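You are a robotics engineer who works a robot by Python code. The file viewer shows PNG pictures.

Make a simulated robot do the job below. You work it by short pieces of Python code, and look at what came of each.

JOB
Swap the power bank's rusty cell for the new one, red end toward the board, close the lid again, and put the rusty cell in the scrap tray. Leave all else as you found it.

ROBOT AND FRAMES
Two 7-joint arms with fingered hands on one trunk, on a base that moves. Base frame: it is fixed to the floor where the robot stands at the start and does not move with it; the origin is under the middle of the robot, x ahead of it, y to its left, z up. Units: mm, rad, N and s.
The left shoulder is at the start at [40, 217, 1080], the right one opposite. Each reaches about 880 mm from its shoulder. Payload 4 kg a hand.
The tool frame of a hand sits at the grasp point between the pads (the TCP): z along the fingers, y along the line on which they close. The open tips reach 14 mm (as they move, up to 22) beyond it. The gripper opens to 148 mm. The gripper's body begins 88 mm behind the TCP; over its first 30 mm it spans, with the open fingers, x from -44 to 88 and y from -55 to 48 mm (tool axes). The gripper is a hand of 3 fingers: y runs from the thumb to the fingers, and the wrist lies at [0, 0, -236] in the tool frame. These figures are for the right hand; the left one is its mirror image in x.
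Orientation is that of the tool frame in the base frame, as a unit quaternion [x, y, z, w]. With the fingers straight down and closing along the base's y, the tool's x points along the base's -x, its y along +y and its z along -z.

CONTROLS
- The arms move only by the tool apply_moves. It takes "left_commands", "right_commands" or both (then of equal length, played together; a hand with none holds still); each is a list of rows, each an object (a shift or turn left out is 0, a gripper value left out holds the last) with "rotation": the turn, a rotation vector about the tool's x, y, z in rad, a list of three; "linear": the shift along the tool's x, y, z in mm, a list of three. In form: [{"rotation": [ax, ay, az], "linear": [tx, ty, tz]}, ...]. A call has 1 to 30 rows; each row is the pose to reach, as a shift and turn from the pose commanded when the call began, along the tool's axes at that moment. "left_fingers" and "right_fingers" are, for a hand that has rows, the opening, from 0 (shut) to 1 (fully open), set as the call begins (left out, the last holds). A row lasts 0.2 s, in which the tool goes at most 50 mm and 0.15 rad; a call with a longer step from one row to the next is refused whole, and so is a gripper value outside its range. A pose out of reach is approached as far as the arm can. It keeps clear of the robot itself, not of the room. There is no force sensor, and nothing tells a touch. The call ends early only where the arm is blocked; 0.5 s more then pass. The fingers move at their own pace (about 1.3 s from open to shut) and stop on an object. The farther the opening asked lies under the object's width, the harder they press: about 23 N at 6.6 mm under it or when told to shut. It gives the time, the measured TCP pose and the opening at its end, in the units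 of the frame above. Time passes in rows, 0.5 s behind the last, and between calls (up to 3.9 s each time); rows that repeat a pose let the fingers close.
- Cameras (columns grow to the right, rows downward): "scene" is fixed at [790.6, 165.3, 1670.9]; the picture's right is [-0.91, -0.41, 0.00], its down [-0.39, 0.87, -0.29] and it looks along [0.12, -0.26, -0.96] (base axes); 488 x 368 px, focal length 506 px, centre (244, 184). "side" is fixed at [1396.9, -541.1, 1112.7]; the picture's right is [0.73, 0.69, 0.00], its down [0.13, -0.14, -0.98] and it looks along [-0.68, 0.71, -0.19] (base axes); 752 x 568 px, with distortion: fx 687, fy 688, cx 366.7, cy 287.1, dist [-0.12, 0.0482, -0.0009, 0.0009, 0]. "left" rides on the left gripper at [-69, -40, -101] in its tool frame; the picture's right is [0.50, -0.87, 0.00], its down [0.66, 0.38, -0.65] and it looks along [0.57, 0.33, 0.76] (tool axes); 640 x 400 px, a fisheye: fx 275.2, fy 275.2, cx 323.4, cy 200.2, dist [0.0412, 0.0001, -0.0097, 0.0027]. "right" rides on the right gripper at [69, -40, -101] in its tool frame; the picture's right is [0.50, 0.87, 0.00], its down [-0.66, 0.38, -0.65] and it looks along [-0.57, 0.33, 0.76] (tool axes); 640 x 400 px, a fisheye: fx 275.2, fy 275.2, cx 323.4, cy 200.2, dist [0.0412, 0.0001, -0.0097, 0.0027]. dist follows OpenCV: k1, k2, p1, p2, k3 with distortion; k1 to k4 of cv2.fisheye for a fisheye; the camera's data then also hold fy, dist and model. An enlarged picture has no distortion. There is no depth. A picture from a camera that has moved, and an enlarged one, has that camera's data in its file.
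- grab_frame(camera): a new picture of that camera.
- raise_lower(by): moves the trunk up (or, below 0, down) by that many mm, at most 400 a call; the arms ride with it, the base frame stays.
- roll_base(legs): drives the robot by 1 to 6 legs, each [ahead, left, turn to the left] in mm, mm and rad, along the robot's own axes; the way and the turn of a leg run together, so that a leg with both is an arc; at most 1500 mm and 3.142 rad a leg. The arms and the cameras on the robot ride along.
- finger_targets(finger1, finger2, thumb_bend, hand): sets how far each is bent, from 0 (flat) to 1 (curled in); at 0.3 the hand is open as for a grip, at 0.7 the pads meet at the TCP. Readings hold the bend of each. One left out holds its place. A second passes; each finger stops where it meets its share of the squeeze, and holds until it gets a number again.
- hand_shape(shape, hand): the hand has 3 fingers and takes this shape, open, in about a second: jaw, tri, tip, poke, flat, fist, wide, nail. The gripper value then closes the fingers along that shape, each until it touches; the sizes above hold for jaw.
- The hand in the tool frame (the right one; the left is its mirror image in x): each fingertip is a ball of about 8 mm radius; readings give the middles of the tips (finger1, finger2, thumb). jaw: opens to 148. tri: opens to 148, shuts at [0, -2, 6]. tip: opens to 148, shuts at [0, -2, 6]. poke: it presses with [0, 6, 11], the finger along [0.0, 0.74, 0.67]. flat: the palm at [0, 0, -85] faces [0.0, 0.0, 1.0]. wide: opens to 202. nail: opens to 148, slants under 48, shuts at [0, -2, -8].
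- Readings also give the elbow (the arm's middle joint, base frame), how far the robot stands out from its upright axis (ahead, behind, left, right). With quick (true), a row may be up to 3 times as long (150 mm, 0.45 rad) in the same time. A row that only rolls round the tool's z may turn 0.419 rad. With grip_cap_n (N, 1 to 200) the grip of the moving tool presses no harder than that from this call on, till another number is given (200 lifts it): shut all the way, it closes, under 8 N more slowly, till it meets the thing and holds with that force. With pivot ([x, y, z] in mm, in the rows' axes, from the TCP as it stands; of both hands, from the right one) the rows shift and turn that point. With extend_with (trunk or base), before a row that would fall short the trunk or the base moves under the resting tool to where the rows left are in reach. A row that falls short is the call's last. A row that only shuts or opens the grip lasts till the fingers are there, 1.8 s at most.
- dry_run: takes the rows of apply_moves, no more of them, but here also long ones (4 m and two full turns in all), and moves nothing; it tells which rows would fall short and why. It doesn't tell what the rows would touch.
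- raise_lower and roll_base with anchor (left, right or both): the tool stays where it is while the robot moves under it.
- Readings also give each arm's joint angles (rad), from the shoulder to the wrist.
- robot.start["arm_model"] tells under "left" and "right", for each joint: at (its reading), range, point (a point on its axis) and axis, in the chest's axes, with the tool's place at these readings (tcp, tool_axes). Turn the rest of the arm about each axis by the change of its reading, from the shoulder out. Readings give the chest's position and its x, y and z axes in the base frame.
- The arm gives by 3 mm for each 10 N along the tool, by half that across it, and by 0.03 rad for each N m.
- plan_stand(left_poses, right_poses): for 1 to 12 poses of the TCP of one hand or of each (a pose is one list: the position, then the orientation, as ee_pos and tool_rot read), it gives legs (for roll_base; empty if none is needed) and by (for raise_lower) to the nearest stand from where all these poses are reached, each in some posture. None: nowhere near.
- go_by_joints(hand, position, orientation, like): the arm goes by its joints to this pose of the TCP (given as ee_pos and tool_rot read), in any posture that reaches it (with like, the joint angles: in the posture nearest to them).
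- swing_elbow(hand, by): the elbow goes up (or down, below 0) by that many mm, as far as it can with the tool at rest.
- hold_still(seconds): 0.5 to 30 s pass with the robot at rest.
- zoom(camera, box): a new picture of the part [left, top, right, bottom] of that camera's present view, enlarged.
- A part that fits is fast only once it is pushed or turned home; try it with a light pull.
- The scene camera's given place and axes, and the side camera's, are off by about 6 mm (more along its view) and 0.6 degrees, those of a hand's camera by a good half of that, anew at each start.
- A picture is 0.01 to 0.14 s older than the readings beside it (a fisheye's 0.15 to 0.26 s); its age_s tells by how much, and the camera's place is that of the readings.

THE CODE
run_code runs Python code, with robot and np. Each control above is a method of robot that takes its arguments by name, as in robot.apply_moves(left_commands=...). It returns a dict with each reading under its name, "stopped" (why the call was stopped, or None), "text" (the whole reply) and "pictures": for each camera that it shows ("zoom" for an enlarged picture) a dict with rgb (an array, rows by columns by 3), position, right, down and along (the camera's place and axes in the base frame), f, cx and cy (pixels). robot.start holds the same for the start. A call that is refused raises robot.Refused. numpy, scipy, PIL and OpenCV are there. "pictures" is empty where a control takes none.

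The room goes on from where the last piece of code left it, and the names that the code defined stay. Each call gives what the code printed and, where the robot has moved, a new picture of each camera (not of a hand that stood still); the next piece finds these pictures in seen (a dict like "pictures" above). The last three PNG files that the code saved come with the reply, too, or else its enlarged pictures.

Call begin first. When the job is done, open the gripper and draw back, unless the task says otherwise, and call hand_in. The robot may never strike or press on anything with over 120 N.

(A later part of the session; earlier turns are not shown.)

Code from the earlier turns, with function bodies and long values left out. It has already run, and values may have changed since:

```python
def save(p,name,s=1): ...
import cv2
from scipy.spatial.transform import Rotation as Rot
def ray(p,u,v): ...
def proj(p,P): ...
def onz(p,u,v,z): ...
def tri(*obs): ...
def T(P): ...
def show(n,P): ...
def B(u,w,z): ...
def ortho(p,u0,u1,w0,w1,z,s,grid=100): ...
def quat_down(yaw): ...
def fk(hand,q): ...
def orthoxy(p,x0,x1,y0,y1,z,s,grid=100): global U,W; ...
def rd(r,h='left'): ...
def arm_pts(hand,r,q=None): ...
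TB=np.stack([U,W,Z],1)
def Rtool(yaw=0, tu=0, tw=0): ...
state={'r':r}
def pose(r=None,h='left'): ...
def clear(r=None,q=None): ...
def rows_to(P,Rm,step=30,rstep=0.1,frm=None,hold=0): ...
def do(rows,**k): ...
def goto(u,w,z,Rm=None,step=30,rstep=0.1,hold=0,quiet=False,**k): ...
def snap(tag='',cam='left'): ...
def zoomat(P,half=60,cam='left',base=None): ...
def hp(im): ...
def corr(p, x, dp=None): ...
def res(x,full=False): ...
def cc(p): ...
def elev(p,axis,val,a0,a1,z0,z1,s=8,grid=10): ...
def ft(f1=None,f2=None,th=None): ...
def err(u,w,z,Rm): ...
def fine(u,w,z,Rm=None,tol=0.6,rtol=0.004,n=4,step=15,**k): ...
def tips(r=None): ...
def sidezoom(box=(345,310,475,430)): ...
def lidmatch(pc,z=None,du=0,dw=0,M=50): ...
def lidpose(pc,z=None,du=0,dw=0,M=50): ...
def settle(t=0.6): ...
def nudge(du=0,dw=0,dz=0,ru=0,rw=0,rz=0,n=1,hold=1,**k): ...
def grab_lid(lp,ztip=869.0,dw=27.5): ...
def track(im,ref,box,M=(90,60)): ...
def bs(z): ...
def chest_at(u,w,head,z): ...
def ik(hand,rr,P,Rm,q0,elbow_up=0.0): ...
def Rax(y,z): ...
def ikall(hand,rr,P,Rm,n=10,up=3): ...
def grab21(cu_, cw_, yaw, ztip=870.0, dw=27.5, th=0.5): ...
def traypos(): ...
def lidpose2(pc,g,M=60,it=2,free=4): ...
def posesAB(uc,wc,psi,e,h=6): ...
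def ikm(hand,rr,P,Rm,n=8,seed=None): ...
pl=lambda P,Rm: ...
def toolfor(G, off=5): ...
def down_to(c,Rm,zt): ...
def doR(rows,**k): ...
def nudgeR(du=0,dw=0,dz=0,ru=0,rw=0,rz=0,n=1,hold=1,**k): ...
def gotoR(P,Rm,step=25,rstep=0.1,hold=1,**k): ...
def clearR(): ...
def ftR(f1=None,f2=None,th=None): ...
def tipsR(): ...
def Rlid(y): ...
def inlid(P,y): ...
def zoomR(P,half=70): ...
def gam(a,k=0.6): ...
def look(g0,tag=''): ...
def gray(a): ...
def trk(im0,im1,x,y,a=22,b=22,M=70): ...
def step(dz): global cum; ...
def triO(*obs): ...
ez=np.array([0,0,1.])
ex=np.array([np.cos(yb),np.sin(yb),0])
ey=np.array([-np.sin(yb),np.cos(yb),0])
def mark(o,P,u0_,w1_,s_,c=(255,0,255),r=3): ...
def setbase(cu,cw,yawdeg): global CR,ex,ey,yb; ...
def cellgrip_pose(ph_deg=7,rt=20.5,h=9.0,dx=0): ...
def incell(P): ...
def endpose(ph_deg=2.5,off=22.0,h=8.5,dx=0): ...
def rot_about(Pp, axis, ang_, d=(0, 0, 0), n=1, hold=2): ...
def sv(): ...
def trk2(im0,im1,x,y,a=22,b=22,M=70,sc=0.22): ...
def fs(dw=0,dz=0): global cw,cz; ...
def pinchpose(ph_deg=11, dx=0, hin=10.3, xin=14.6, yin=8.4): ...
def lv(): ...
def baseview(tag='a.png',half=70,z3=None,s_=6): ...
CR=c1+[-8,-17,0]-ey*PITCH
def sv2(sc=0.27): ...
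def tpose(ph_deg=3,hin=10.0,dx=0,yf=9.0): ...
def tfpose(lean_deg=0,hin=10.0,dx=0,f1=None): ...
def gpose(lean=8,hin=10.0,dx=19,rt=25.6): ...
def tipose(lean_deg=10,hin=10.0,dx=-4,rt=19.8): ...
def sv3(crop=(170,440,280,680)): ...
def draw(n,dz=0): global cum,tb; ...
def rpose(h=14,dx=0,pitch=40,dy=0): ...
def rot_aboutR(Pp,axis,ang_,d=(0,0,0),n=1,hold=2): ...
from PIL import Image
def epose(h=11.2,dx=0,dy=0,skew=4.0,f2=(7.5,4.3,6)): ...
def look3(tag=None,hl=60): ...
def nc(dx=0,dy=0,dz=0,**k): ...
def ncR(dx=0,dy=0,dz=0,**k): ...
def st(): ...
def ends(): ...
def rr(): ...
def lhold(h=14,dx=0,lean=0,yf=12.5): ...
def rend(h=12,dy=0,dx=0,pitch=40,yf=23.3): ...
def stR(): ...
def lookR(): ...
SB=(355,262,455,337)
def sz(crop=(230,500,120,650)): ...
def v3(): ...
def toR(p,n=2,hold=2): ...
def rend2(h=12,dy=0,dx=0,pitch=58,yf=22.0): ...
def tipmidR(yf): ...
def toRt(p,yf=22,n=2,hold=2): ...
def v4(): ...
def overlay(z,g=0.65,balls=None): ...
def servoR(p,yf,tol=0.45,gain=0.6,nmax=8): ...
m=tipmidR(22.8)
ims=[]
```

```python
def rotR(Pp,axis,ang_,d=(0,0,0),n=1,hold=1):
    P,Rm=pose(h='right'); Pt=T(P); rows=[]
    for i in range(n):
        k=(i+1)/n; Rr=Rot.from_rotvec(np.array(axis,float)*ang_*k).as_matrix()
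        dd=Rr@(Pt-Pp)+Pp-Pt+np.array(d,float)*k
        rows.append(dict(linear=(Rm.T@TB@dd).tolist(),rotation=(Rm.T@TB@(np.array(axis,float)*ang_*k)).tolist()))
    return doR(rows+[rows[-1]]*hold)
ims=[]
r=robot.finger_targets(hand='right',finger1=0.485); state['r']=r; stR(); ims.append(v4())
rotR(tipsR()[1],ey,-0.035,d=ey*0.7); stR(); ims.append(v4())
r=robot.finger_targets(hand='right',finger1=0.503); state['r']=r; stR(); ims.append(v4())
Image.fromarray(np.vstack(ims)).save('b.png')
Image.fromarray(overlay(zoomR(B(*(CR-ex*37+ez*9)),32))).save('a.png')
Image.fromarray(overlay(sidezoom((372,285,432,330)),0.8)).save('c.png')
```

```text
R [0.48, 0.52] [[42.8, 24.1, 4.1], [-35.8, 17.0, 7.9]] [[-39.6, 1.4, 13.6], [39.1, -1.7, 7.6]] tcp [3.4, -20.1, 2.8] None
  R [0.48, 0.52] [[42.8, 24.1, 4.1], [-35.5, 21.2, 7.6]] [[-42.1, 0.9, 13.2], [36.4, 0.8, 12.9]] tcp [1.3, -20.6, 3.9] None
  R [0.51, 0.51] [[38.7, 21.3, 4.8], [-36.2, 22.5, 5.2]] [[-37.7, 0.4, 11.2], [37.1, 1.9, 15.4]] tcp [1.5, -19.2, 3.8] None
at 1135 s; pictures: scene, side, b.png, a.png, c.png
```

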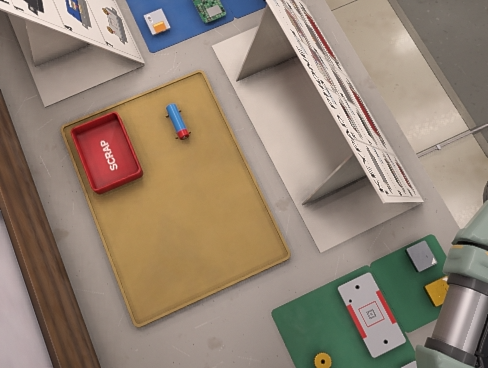

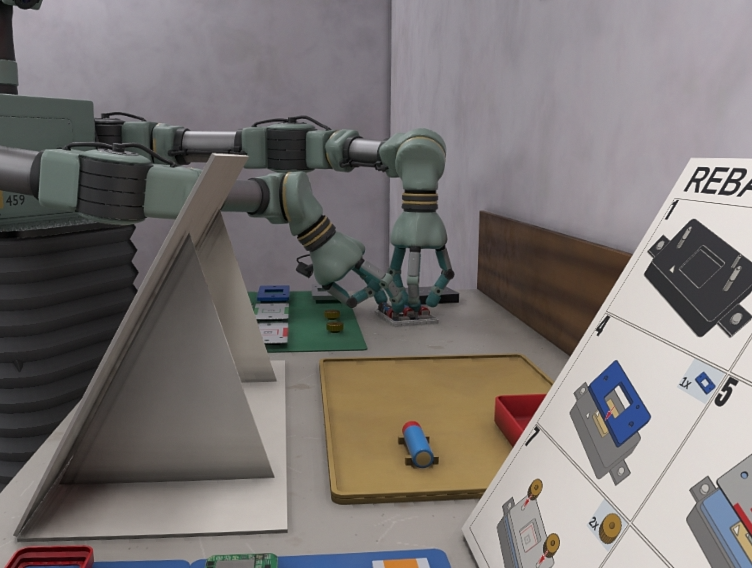

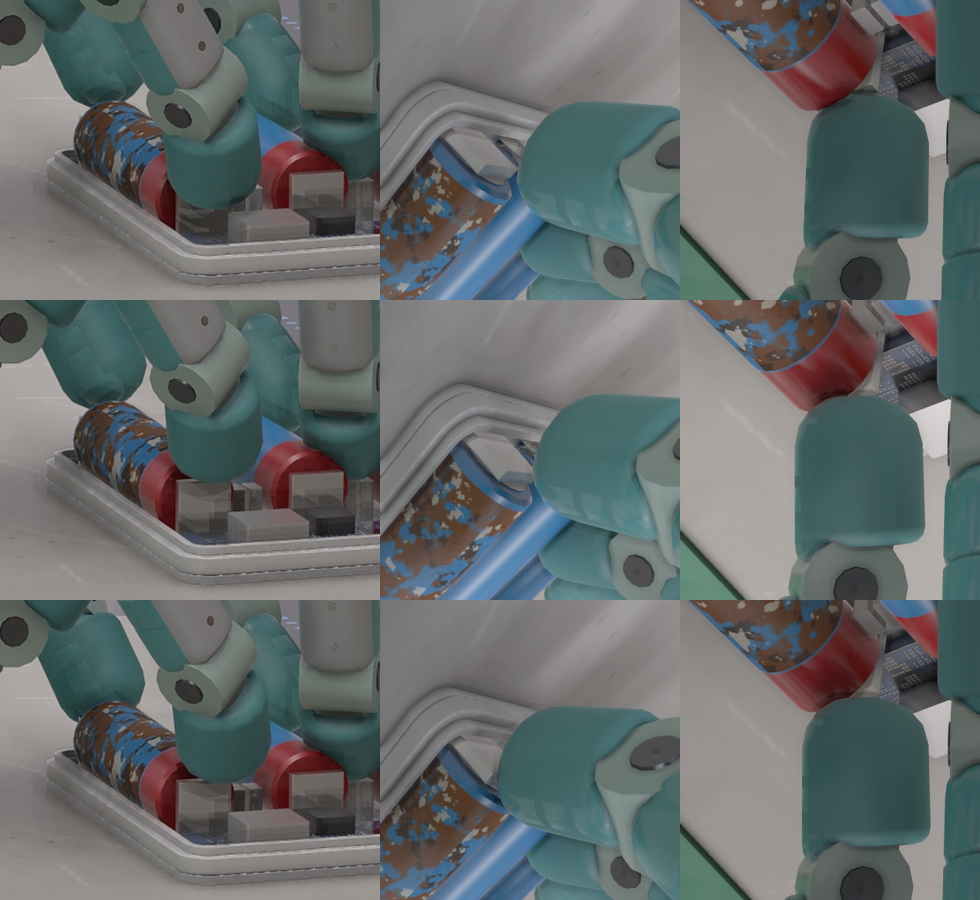

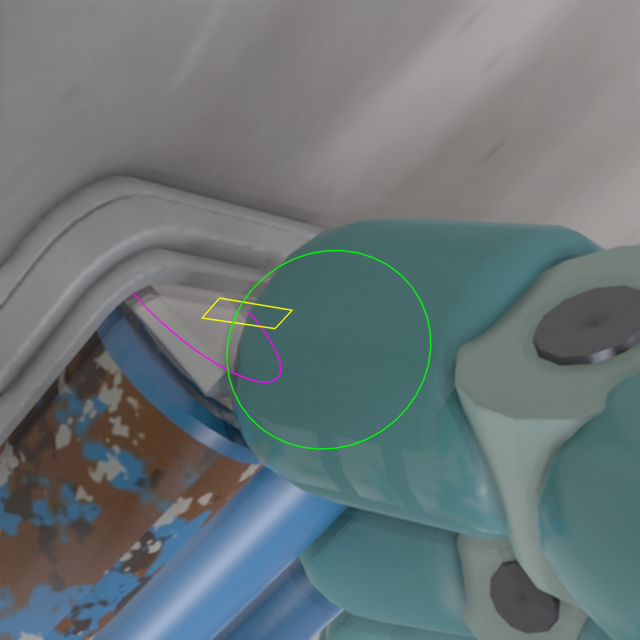

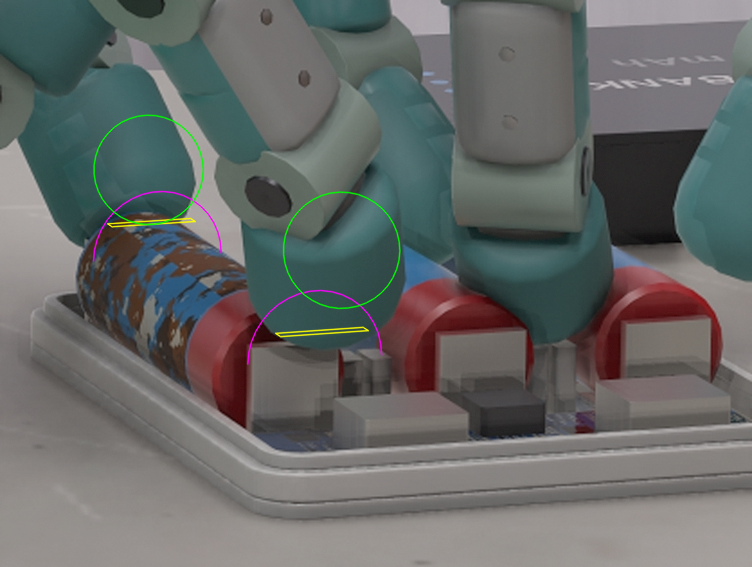

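```python
ncR(0,0,6,hold=0)
ftR(0.47,0.47,None)
ncR(0,-45,55,n=4,hold=1)
ftR(None,None,0.6); ftR(None,None,0.47); ftR(0.7,None,None); ftR(1.0,None,None); settle(0.5)
pp=np.array([-0.5,0.866,0]); mm=np.array([-0.866,-0.5,0])
def rend3(h=15,dy=0,dx=0,pitch=40,yf=20.7):
    P,Rv=rend(h,dy,dx,pitch,yf); return P,Rv@np.stack([pp,mm,[0,0,1]])
PR,RR=rend3(h=60,dy=-45)
print(robot.dry_run(right_commands=rows_to(B(*PR),RR,20,0.1,frm=pose(h='right')))['text'][:200])
gotoR(B(*PR),RR,step=20,hold=2)
print(state['r']['right_fingertips'],incell(tipsR()).tolist())
z3=baseview(half=100); st()
```

```text
R [0.47, 0.47, 1.0] [[44.1, 26.1, 6.6], [-42.5, 25.3, 6.2], [0.8, 29.0, -39.2]] None
R [0.47, 0.47, 0.9] [[44.1, 26.1, 6.6], [-42.5, 25.3, 6.2], [0.0, -9.2, -4.2]] None
R [0.47, 0.47, 0.47] [[44.1, 26.1, 6.6], [-42.5, 25.3, 6.2], [0.2, -49.5, 6.4]] None
R [0.64, 0.47, 0.47] [[15.8, 8.5, 8.0], [-42.5, 25.3, 6.2], [0.2, -49.5, 6.4]] None
R [0.89, 0.47, 0.42] [[-18.0, -9.9, -23.2], [-42.5, 25.3, 6.2], [0.2, -49.5, 6.4]] None
every row is in reach
right fingertips at the last pose, as now bent (base frame): [[621.0, 232.0, 945.0], [672.0, 234.0, 918.0], [598.0, 276.0, 920.0]]
t 1147.4 stopped None | robot [151.9, -133.8, 0.311] uw [202.42  -0.97] trunk [-304.0, 201.0]
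right tcp uwz [307.27 621.04 942.2 ] y [0.787, 0.481, 0.386] z [-0.145, 0.753, -0.642] grip 39.1 elbow [ 536.6   255.92 1058.4 ] q [1.351, -0.091, -1.396, 1.393, 1.065, -1.264, 2.217]
clearR [146, 122, 208]
[[-16.9, -9.5, -46.0], [-42.5, 25.3, 6.2], [0.7, -38.2, -3.3]] [[1.2, -84.1, 95.9], [44.5, -47.3, 58.8], [-32.2, -50.6, 69.0]]
   [0.61, 0.61, 0.61] [[-20.4, 11.9, 5.9], [21.6, 12.3, 6.0], [0.1, -24.2, 5.9]] [[-21.1, 40.3, 11.3], [20.9, 39.8, 11.7], [-0.5, 76.3, 11.1]] tcp [-0.7, 52.2, 17.3]
at 1147 s; pictures: scene, right, side, a.png
```

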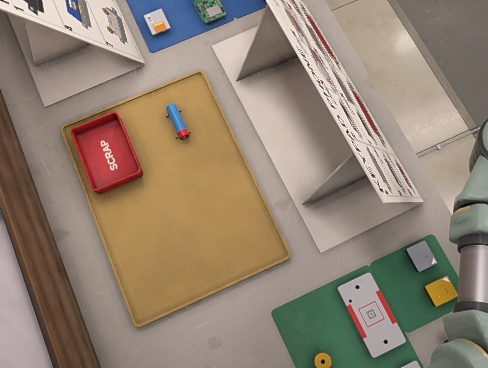

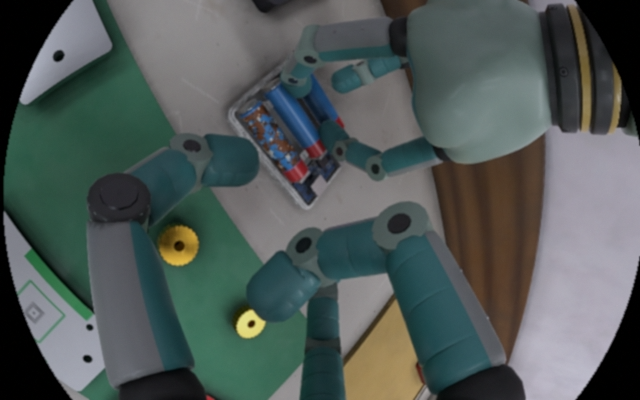

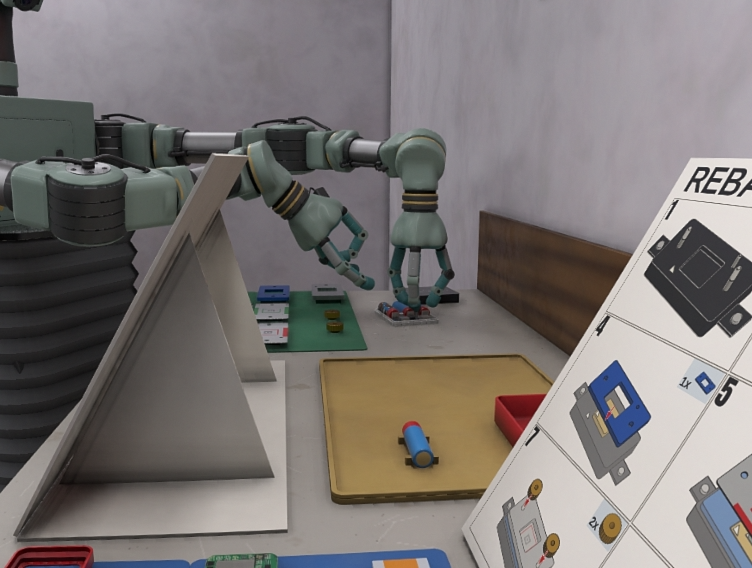

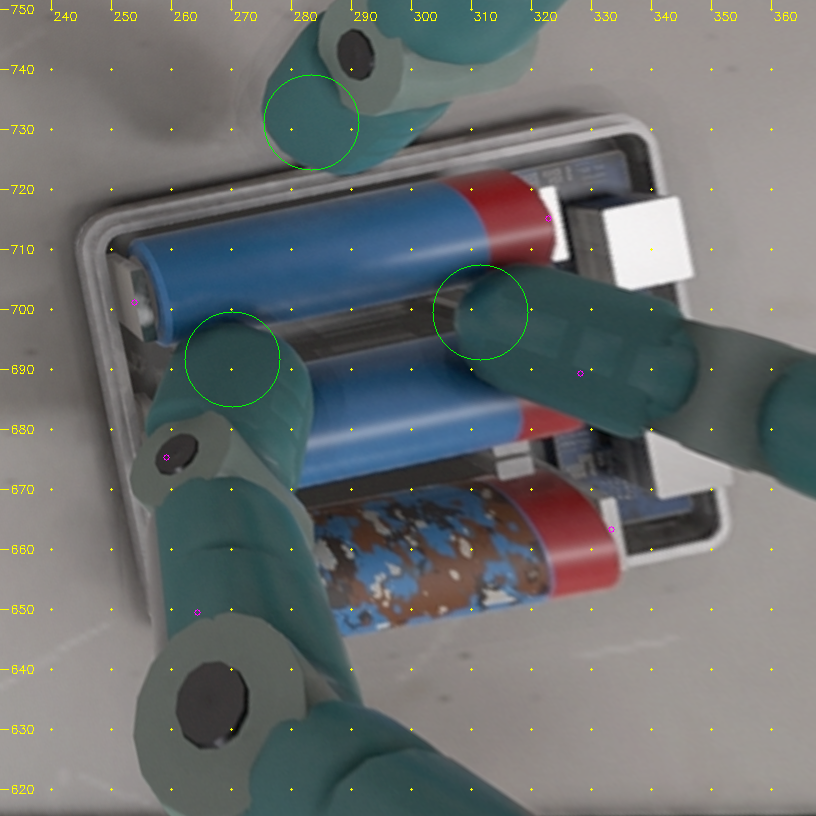

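```python
r=settle(0.5); print(r['right_bend'],r['right_fingertips'])
ftR(None,None,0.5); r=settle(0.5); print(r['right_bend'],r['right_fingertips'])
ftR(0.8,None,None); r=settle(0.8); print(r['right_bend'],r['right_fingertips'])
ftR(0.7,None,None); r=settle(0.8); print(r['right_bend'],r['right_fingertips'])
```

```text
[1.0, 0.47, 0.42] [[-16.9, -9.5, -46.0], [-42.5, 25.3, 6.2], [0.7, -38.2, -3.3]]
R [1.0, 0.47, 0.43] [[-16.9, -9.5, -46.0], [-42.5, 25.3, 6.2], [-0.2, -33.2, -2.7]] None
[1.0, 0.47, 0.43] [[-16.9, -9.5, -46.0], [-42.5, 25.3, 6.2], [-0.2, -33.2, -2.7]]
R [0.85, 0.47, 0.42] [[-11.0, -6.5, -19.0], [-42.5, 25.3, 6.2], [-0.2, -33.2, -2.7]] None
[0.8, 0.47, 0.42] [[-6.9, -4.1, -9.5], [-42.5, 25.3, 6.2], [-0.2, -33.2, -2.7]]
R [0.7, 0.47, 0.5] [[7.3, 3.7, 5.0], [-42.5, 25.3, 6.2], [0.1, -44.9, 6.0]] None
[0.7, 0.47, 0.5] [[7.3, 3.7, 5.0], [-42.5, 25.3, 6.2], [0.1, -44.9, 6.0]]
at 1154 s; pictures: scene, right, side
```

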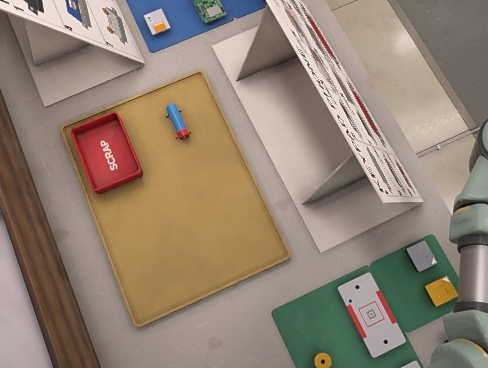

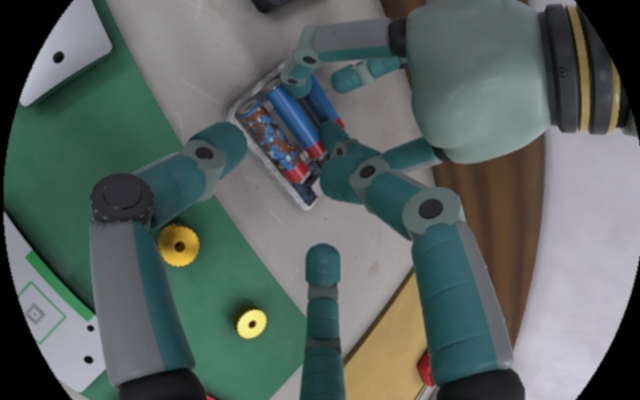

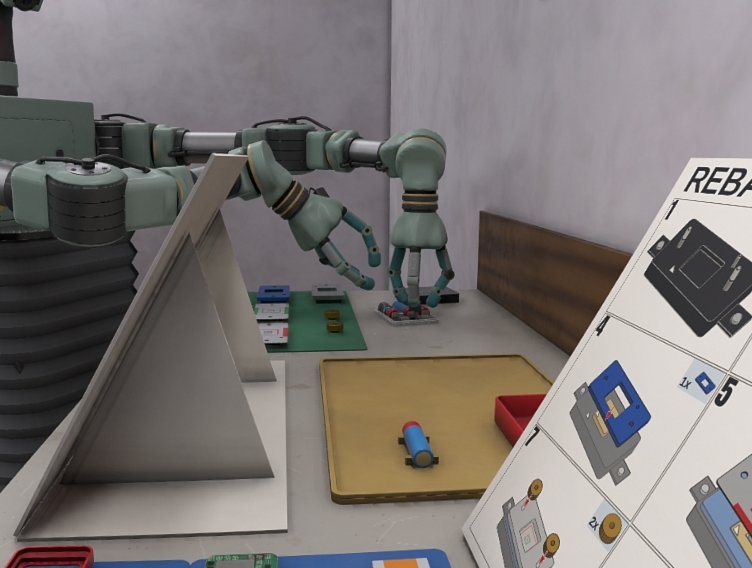

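```python
setbase(299.3,656.5,11.4)
r=robot.swing_elbow(hand='right',by=50); state['r']=r
ftR(0.72,0.5,0.5); r=settle(0.5); print(r['right_fingertips'])
def stR():
    r=state['r']; tp=incell(tipsR()); f=np.array(r['right_fingertips'])[1:]; v=np.stack([f@pp,f@mm,f[:,2]],1).round(1)
    print('  R',r['right_bend'][1:],v.tolist(),tp[1:].tolist(),'tcp',incell(T(r['right_ee_pos']))[0].tolist(),r['stopped'])
def tipmidR(yf):
    P,Rm=pose(h='right'); return incell(T(P+Rm@(mm*yf+np.array([0,0,6]))))[0]
PR,RR=rend3(h=40,dy=-25,pitch=33); gotoR(B(*PR),RR,step=15,hold=1)
PR,RR=rend3(h=23,dy=0,pitch=33); gotoR(B(*PR),RR,step=10,hold=3); stR(); print(tipmidR(20.7))
Image.fromarray(gam(sidezoom((310,220,450,335))['rgb'],0.8)).save('b.png')
```

```text
R [0.72, 0.5, 0.5] [[3.3, 2.0, 4.0], [-40.2, 23.2, 6.1], [0.1, -44.9, 6.0]] None
[[3.3, 2.0, 4.0], [-40.2, 23.2, 6.1], [0.1, -44.9, 6.0]]
t 1157.7 stopped None | robot [151.9, -133.8, 0.311] uw [202.42  -0.97] trunk [-294.0, 211.0]
right tcp uwz [303.52 637.81 921.  ] y [0.796, 0.441, 0.415] z [-0.172, 0.821, -0.544] grip 32.2 elbow [ 540.75  254.36 1068.3 ] q [1.426, -0.082, -1.621, 1.367, 0.873, -0.977, 2.377]
clearR [151, 118, 208]
t 1159.1 stopped None | robot [151.9, -133.8, 0.311] uw [202.42  -0.97] trunk [-294.0, 211.0]
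right tcp uwz [298.71 661.88 904.4 ] y [0.793, 0.442, 0.42] z [-0.168, 0.821, -0.546] grip 32.2 elbow [ 520.04  261.37 1063.9 ] q [1.403, -0.152, -1.634, 1.199, 0.874, -0.881, 2.279]
clearR [144, 119, 219]
  R [0.5, 0.5] [[40.2, 23.2, 6.1], [-38.9, 22.4, 6.0]] [[40.7, -2.0, 20.7], [-38.4, -1.9, 21.3]] tcp [0.5, 5.4, 43.4] None
[ 0.5 -0.9 22.8]
at 1159 s; pictures: scene, right, side, b.png
```

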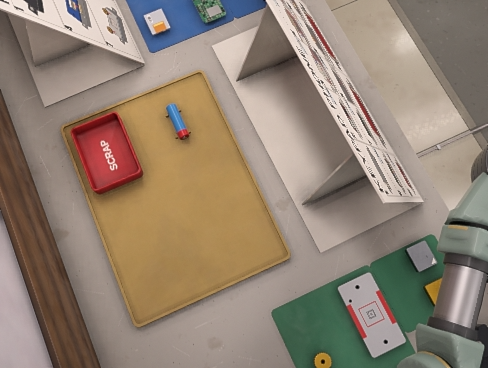

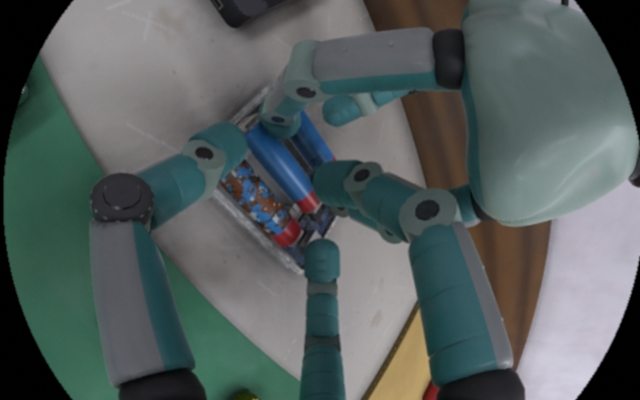

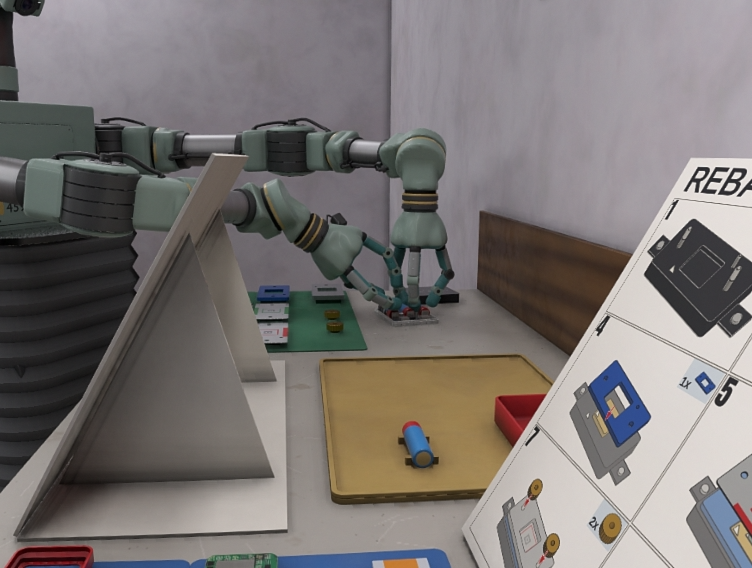

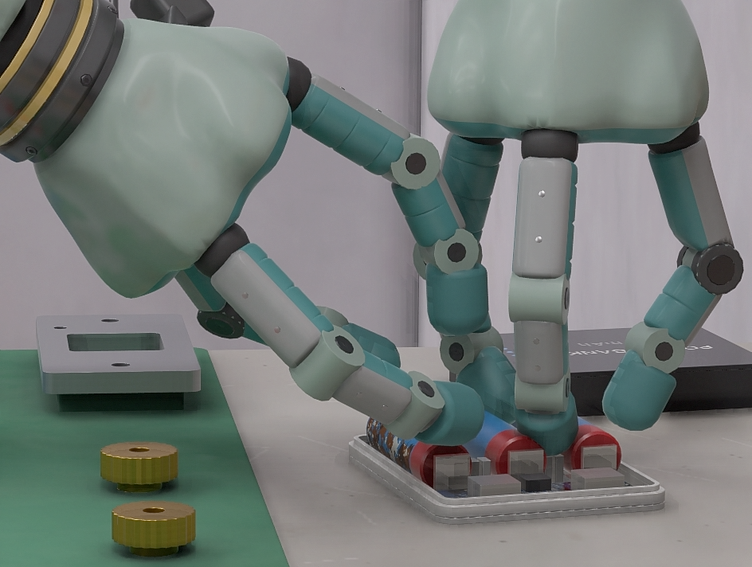

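```python
st()
ftR(None,0.517,0.513); stR()
servoR([0,0,17.0],21,tol=0.7,nmax=5); stR()
def v5():
    a=zoomR(B(*(CR-ex*34+ez*8)),30); d=cc(zoomat(B(*(CR+ex*36+ez*8)),24)); s_=gam(sidezoom(SB)['rgb'],0.8)[200:500,100:480]
    return np.hstack([s_,cv2.resize(gam(a['rgb'],0.7),(300,300)),cv2.resize(gam(d['rgb'],0.7),(300,300))])
ims=[v5()]
ncR(0,0,-2.5,hold=1); stR(); ims.append(v5())
Image.fromarray(np.vstack(ims)).save('a.png')
```

```text
[0.61, 0.61, 0.61] [[-21.1, 12.7, 6.4], [21.6, 12.3, 6.0], [0.1, -24.2, 5.9]] [[-22.6, 39.4, 11.0], [20.1, 39.7, 11.6], [-1.4, 76.3, 11.2]] tcp [-1.5, 52.1, 17.4]
R [0.72, 0.51, 0.51] [[3.3, 2.0, 4.0], [-37.5, 22.6, 7.0], [0.1, -42.1, 6.1]] None
  R [0.51, 0.51] [[38.3, 21.2, 7.0], [-36.5, 21.0, 6.1]] [[38.7, -0.1, 22.0], [-36.1, -1.1, 22.6]] tcp [0.4, 5.4, 43.5] None
servo 3 [ 0.1  0.2 16.7]
  R [0.51, 0.51] [[38.3, 21.2, 7.0], [-36.5, 21.0, 6.1]] [[38.4, 1.0, 16.2], [-36.4, 0.2, 16.5]] tcp [0.0, 6.6, 37.6] None
  R [0.51, 0.51] [[38.3, 21.2, 7.0], [-36.5, 21.0, 6.1]] [[39.7, 0.6, 14.0], [-35.1, -0.2, 14.3]] tcp [1.3, 6.2, 35.4] None
at 1163 s; pictures: scene, right, side, a.png
```

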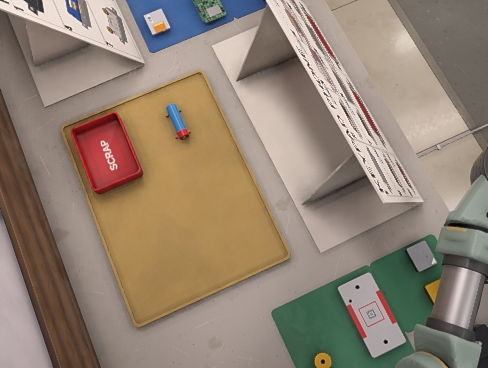

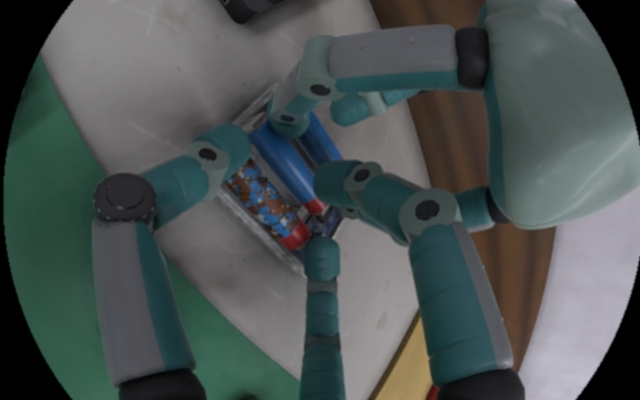

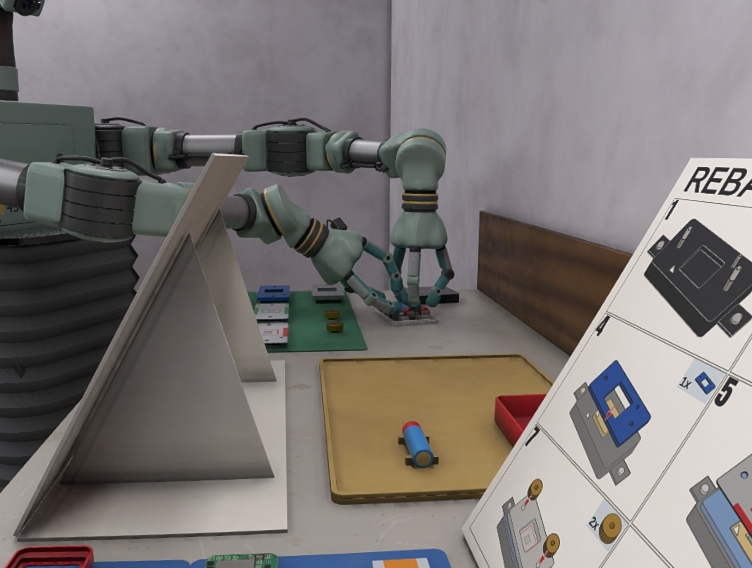

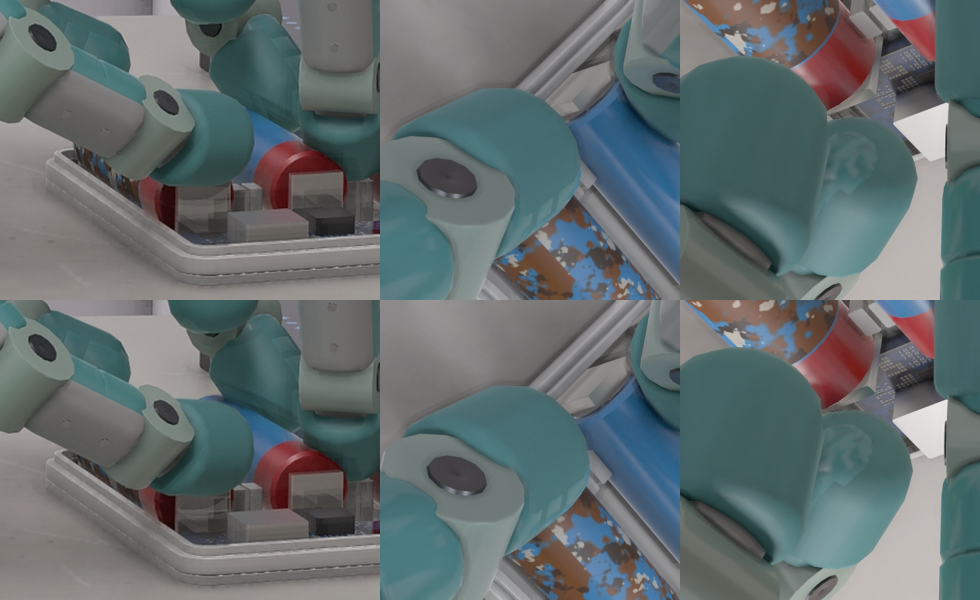

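```python
ncR(-0.8,0,1.0,hold=1); stR(); ims=[]
b=0.515
for i in range(3):
    b+=0.013
    r=robot.finger_targets(hand='right',finger2=b+0.002,thumb_bend=b-0.002); state['r']=r; print(round(b,3)); stR(); ims.append(v5())
    if i<2: ncR(0,-1.2,-2.0,hold=0)
Image.fromarray(np.vstack(ims)).save('a.png')
```

```text
R [0.51, 0.52] [[38.3, 21.2, 7.0], [-36.5, 21.0, 6.1]] [[38.2, 0.5, 14.0], [-36.7, -0.2, 14.6]] tcp [-0.2, 6.2, 35.5] None
0.528
  R [0.53, 0.52] [[33.8, 19.3, 6.3], [-36.3, 20.5, 5.6]] [[33.6, 1.3, 16.2], [-36.5, -0.2, 15.5]] tcp [-0.2, 6.5, 35.8] None
0.541
  R [0.56, 0.52] [[28.8, 17.8, 4.4], [-33.4, 19.6, 4.2]] [[28.7, -0.3, 17.9], [-33.4, -1.5, 16.0]] tcp [-0.2, 5.7, 35.0] None
0.554
  R [0.56, 0.5] [[30.5, 16.4, 4.9], [-33.5, 18.9, 2.2]] [[30.9, -1.2, 18.6], [-33.2, -4.8, 17.7]] tcp [0.3, 3.7, 34.9] None
at 1168 s; pictures: scene, right, side, a.png
```

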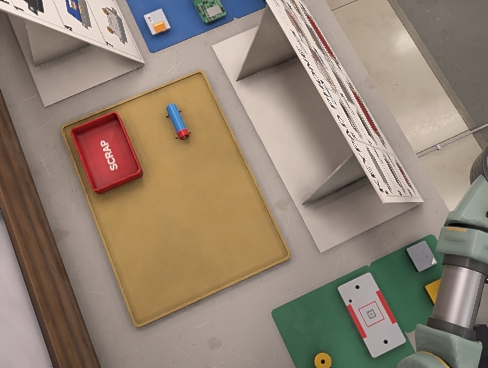

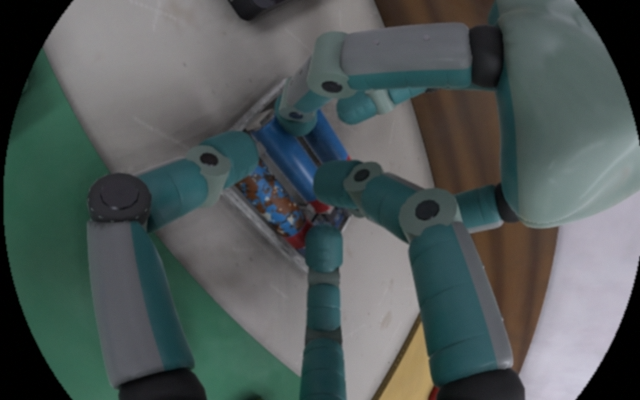

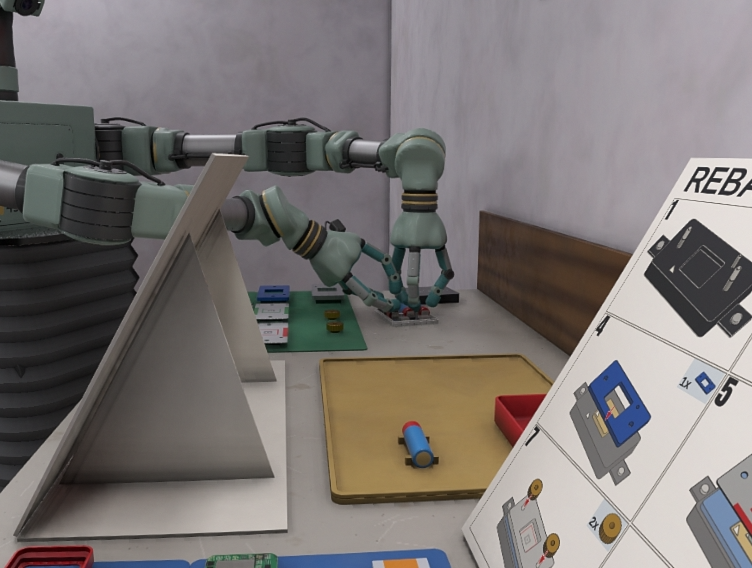

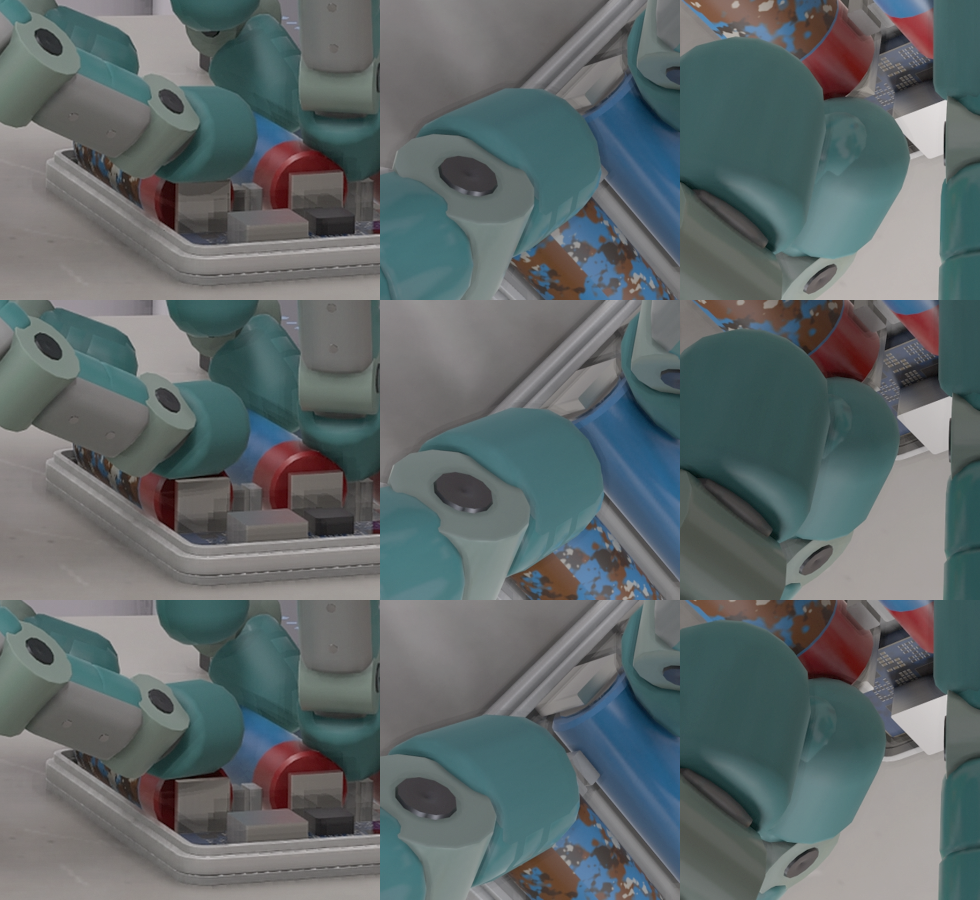

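```python
ncR(0,0,7,hold=0)
ftR(None,0.505,0.505); settle(0.5); stR()
servoR([0,-4.0,15.2],21,tol=0.6,nmax=6); stR()
ims=[]
b=0.505
for i in range(2):
    b+=0.012
    r=robot.finger_targets(hand='right',finger2=b,thumb_bend=b); state['r']=r; print(round(b,3)); stR(); ims.append(v5())
Image.fromarray(np.vstack(ims)).save('a.png')
```

```text
R [0.72, 0.5, 0.5] [[3.3, 2.0, 4.0], [-38.8, 21.7, 6.1], [0.5, -45.1, 6.8]] None
  R [0.5, 0.5] [[38.2, 22.8, 6.1], [-39.3, 22.1, 6.8]] [[38.1, -3.7, 17.1], [-39.4, -2.9, 17.1]] tcp [-0.2, 3.5, 39.4] None
servo 5 [-1.5 -4.3 14.2]
  R [0.5, 0.5] [[38.2, 22.8, 6.1], [-39.3, 22.1, 6.8]] [[36.7, -5.1, 12.8], [-40.8, -4.3, 12.8]] tcp [-1.6, 2.1, 35.1] None
0.517
  R [0.51, 0.51] [[37.8, 20.8, 6.2], [-36.6, 21.6, 6.1]] [[36.4, -3.9, 14.3], [-38.0, -4.5, 13.5]] tcp [-1.5, 2.2, 35.0] None
0.529
  R [0.52, 0.52] [[36.5, 20.7, 6.2], [-36.9, 20.9, 5.9]] [[35.2, -3.9, 14.3], [-38.2, -4.3, 14.2]] tcp [-1.4, 2.2, 35.0] None
at 1176 s; pictures: scene, side, a.png
```

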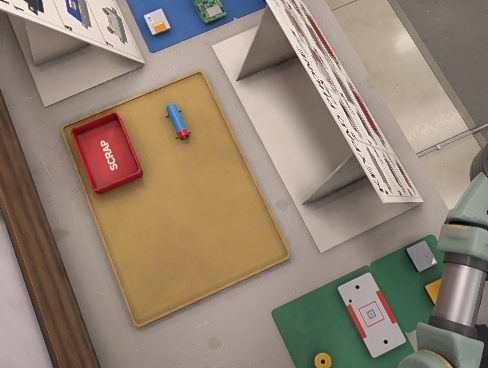

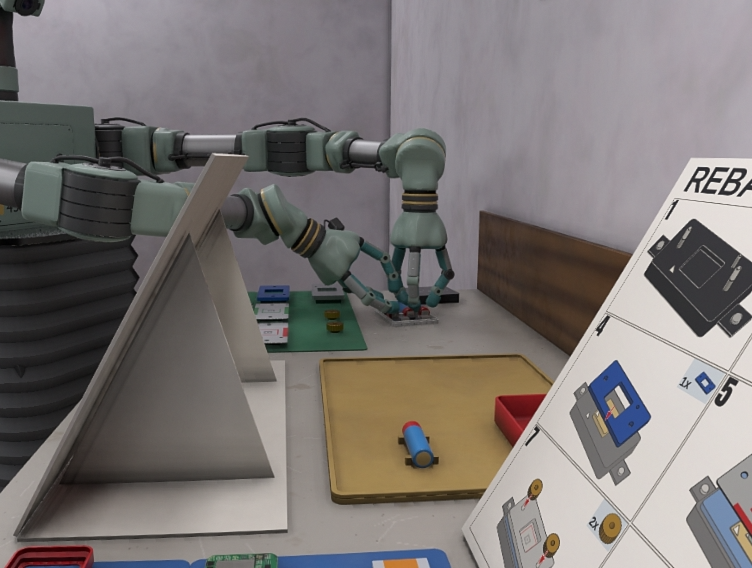

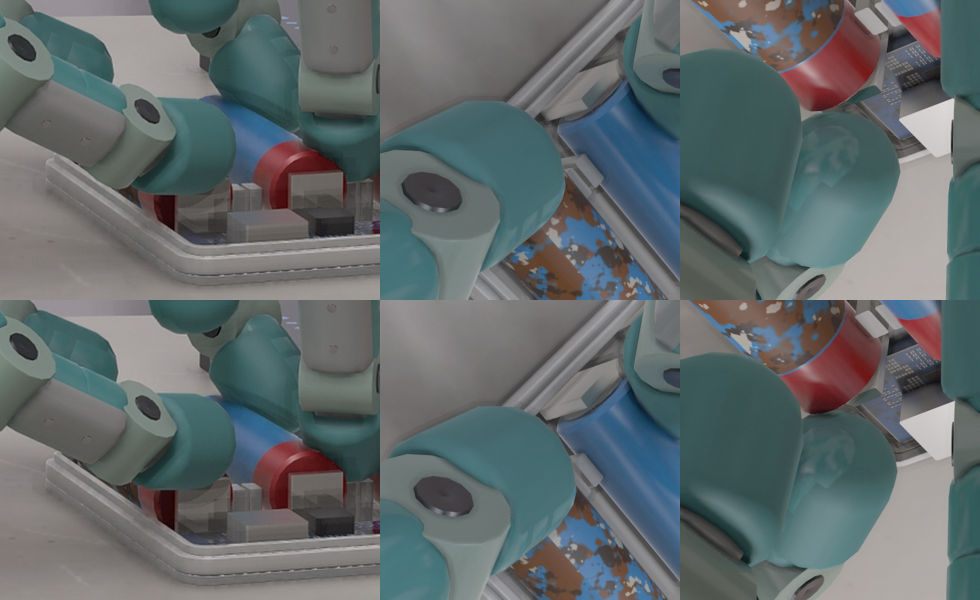

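```python
ims=[]
ncR(1.0,0,1.3,hold=2); stR(); ims.append(v5())
r=robot.finger_targets(hand='right',finger2=0.535,thumb_bend=0.535); state['r']=r; stR(); ims.append(v5())
Image.fromarray(np.vstack(ims)).save('a.png')
```

```text
R [0.52, 0.52] [[36.5, 20.7, 6.2], [-36.9, 20.9, 5.9]] [[36.9, -4.7, 17.9], [-36.6, -5.2, 17.8]] tcp [0.3, 1.3, 38.6] None
  R [0.53, 0.53] [[34.2, 20.1, 5.2], [-35.4, 20.3, 6.0]] [[34.8, -5.2, 19.1], [-34.8, -4.8, 18.3]] tcp [0.5, 1.4, 38.7] None
at 1178 s; pictures: scene, side, a.png
```

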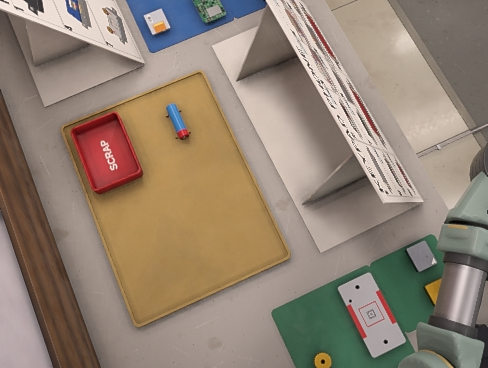

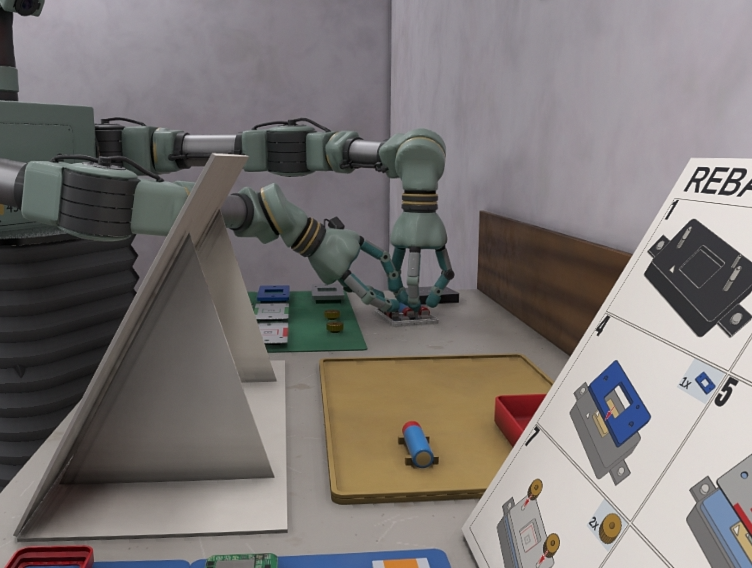

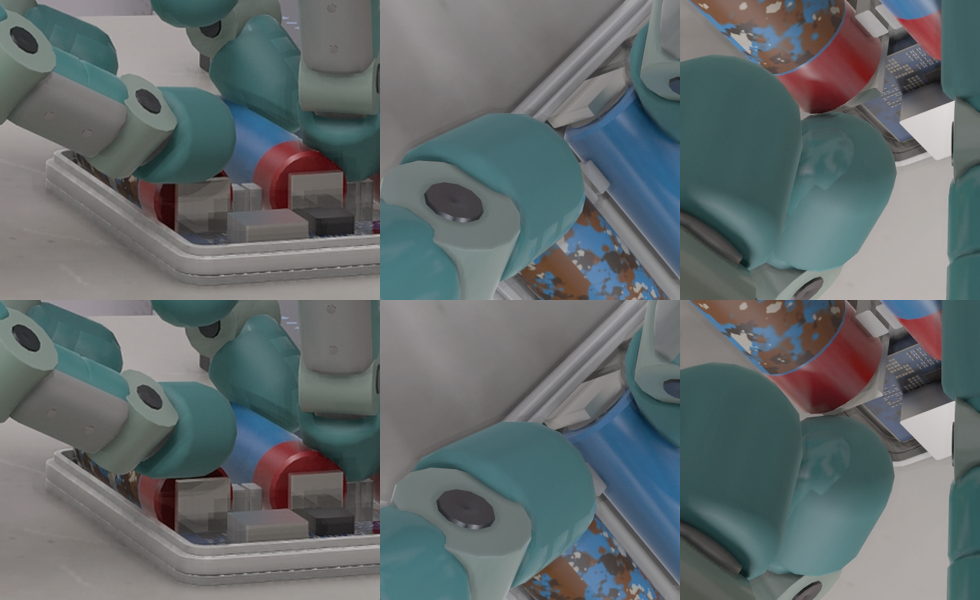

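```python
ims=[]
ncR(0,0.5,-5,n=2,hold=2); stR(); ims.append(v5())
r=robot.finger_targets(hand='right',finger2=0.548,thumb_bend=0.548); state['r']=r; stR(); ims.append(v5())
ncR(0,-1.0,-1.8,hold=0)
r=robot.finger_targets(hand='right',finger2=0.562,thumb_bend=0.562); state['r']=r; stR(); ims.append(v5())
Image.fromarray(np.vstack(ims)).save('a.png')
```

```text
R [0.53, 0.53] [[34.2, 20.1, 5.2], [-35.4, 20.3, 6.0]] [[34.4, -4.0, 14.6], [-35.2, -3.5, 14.0]] tcp [0.2, 2.5, 34.3] None
  R [0.53, 0.54] [[35.1, 17.5, 5.9], [-31.8, 18.9, 5.1]] [[35.0, -2.6, 16.1], [-31.9, -3.9, 15.2]] tcp [-0.1, 2.0, 33.9] None
  R [0.52, 0.57] [[36.6, 17.1, 6.9], [-30.4, 16.9, 7.6]] [[35.1, -3.8, 16.1], [-32.0, -3.2, 15.7]] tcp [-1.6, -0.4, 34.1] None
at 1182 s; pictures: scene, right, side, a.png
```

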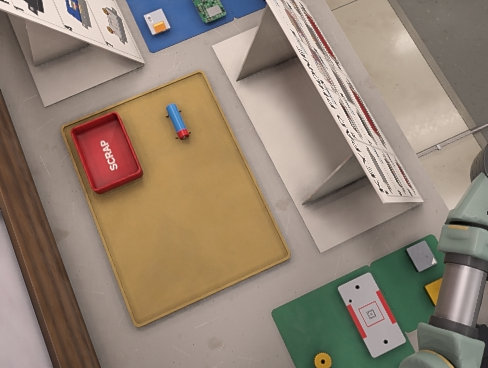

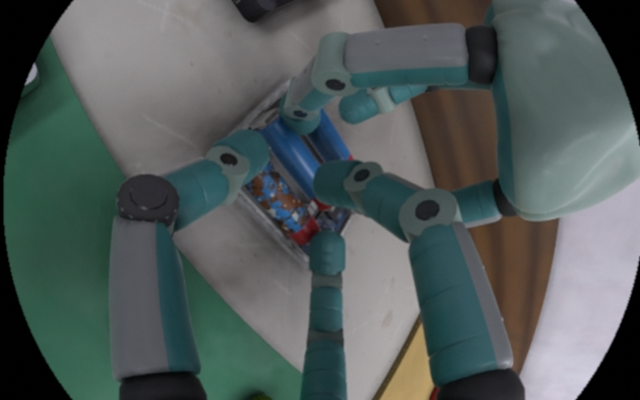

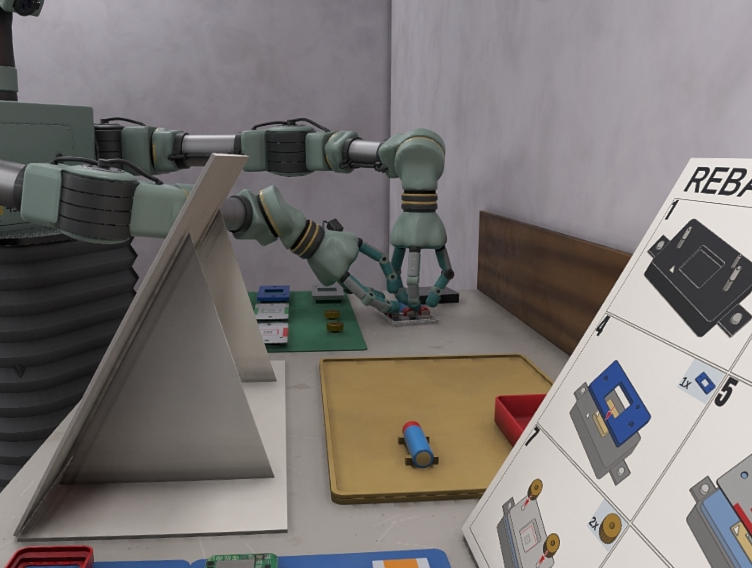

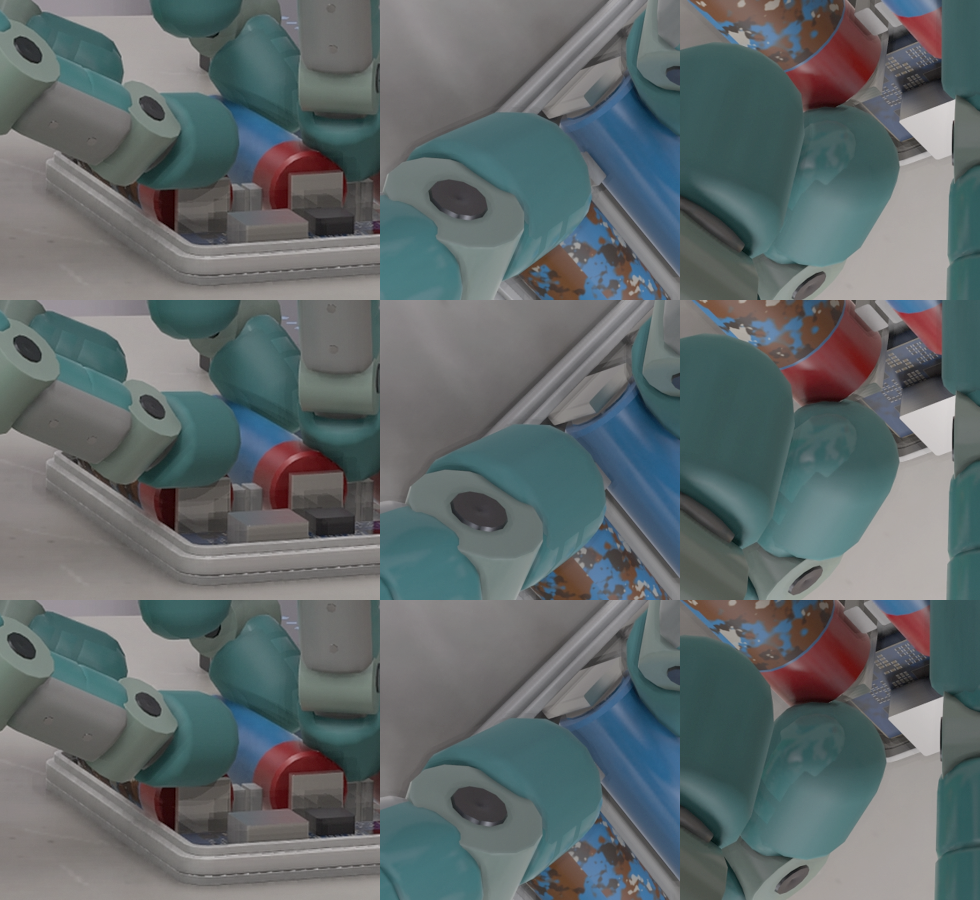

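```python
ims=[]
ncR(0,-0.5,-1.2,hold=0)
r=robot.finger_targets(hand='right',finger2=0.58,thumb_bend=0.58); state['r']=r; stR(); ims.append(v5())
r=robot.finger_targets(hand='right',finger2=0.62,thumb_bend=0.62); state['r']=r; stR(); ims.append(v5())
settle(0.5); stR(); ims.append(v5()); st()
Image.fromarray(np.vstack(ims)).save('a.png')
```

```text
R [0.52, 0.56] [[38.7, 14.6, 7.3], [-28.1, 16.3, 6.0]] [[35.5, -1.6, 16.9], [-31.2, -3.7, 16.3]] tcp [-3.1, 0.2, 33.2] None
  R [0.52, 0.61] [[38.2, 14.7, 8.8], [-26.8, 15.5, 8.3]] [[34.4, -1.0, 16.7], [-30.5, -2.6, 16.9]] tcp [-3.6, -0.8, 34.2] None
  R [0.52, 0.61] [[38.2, 14.7, 8.8], [-26.8, 15.5, 8.3]] [[34.5, -1.0, 16.7], [-30.5, -2.6, 16.9]] tcp [-3.5, -0.8, 34.2] None
   [0.61, 0.61, 0.61] [[-21.3, 12.3, 6.2], [21.0, 12.0, 6.6], [0.1, -24.2, 5.9]] [[-21.8, 40.2, 10.1], [20.5, 40.6, 10.1], [-0.4, 76.7, 10.4]] tcp [-0.5, 52.6, 16.4]
at 1185 s; pictures: scene, right, side, a.png
```

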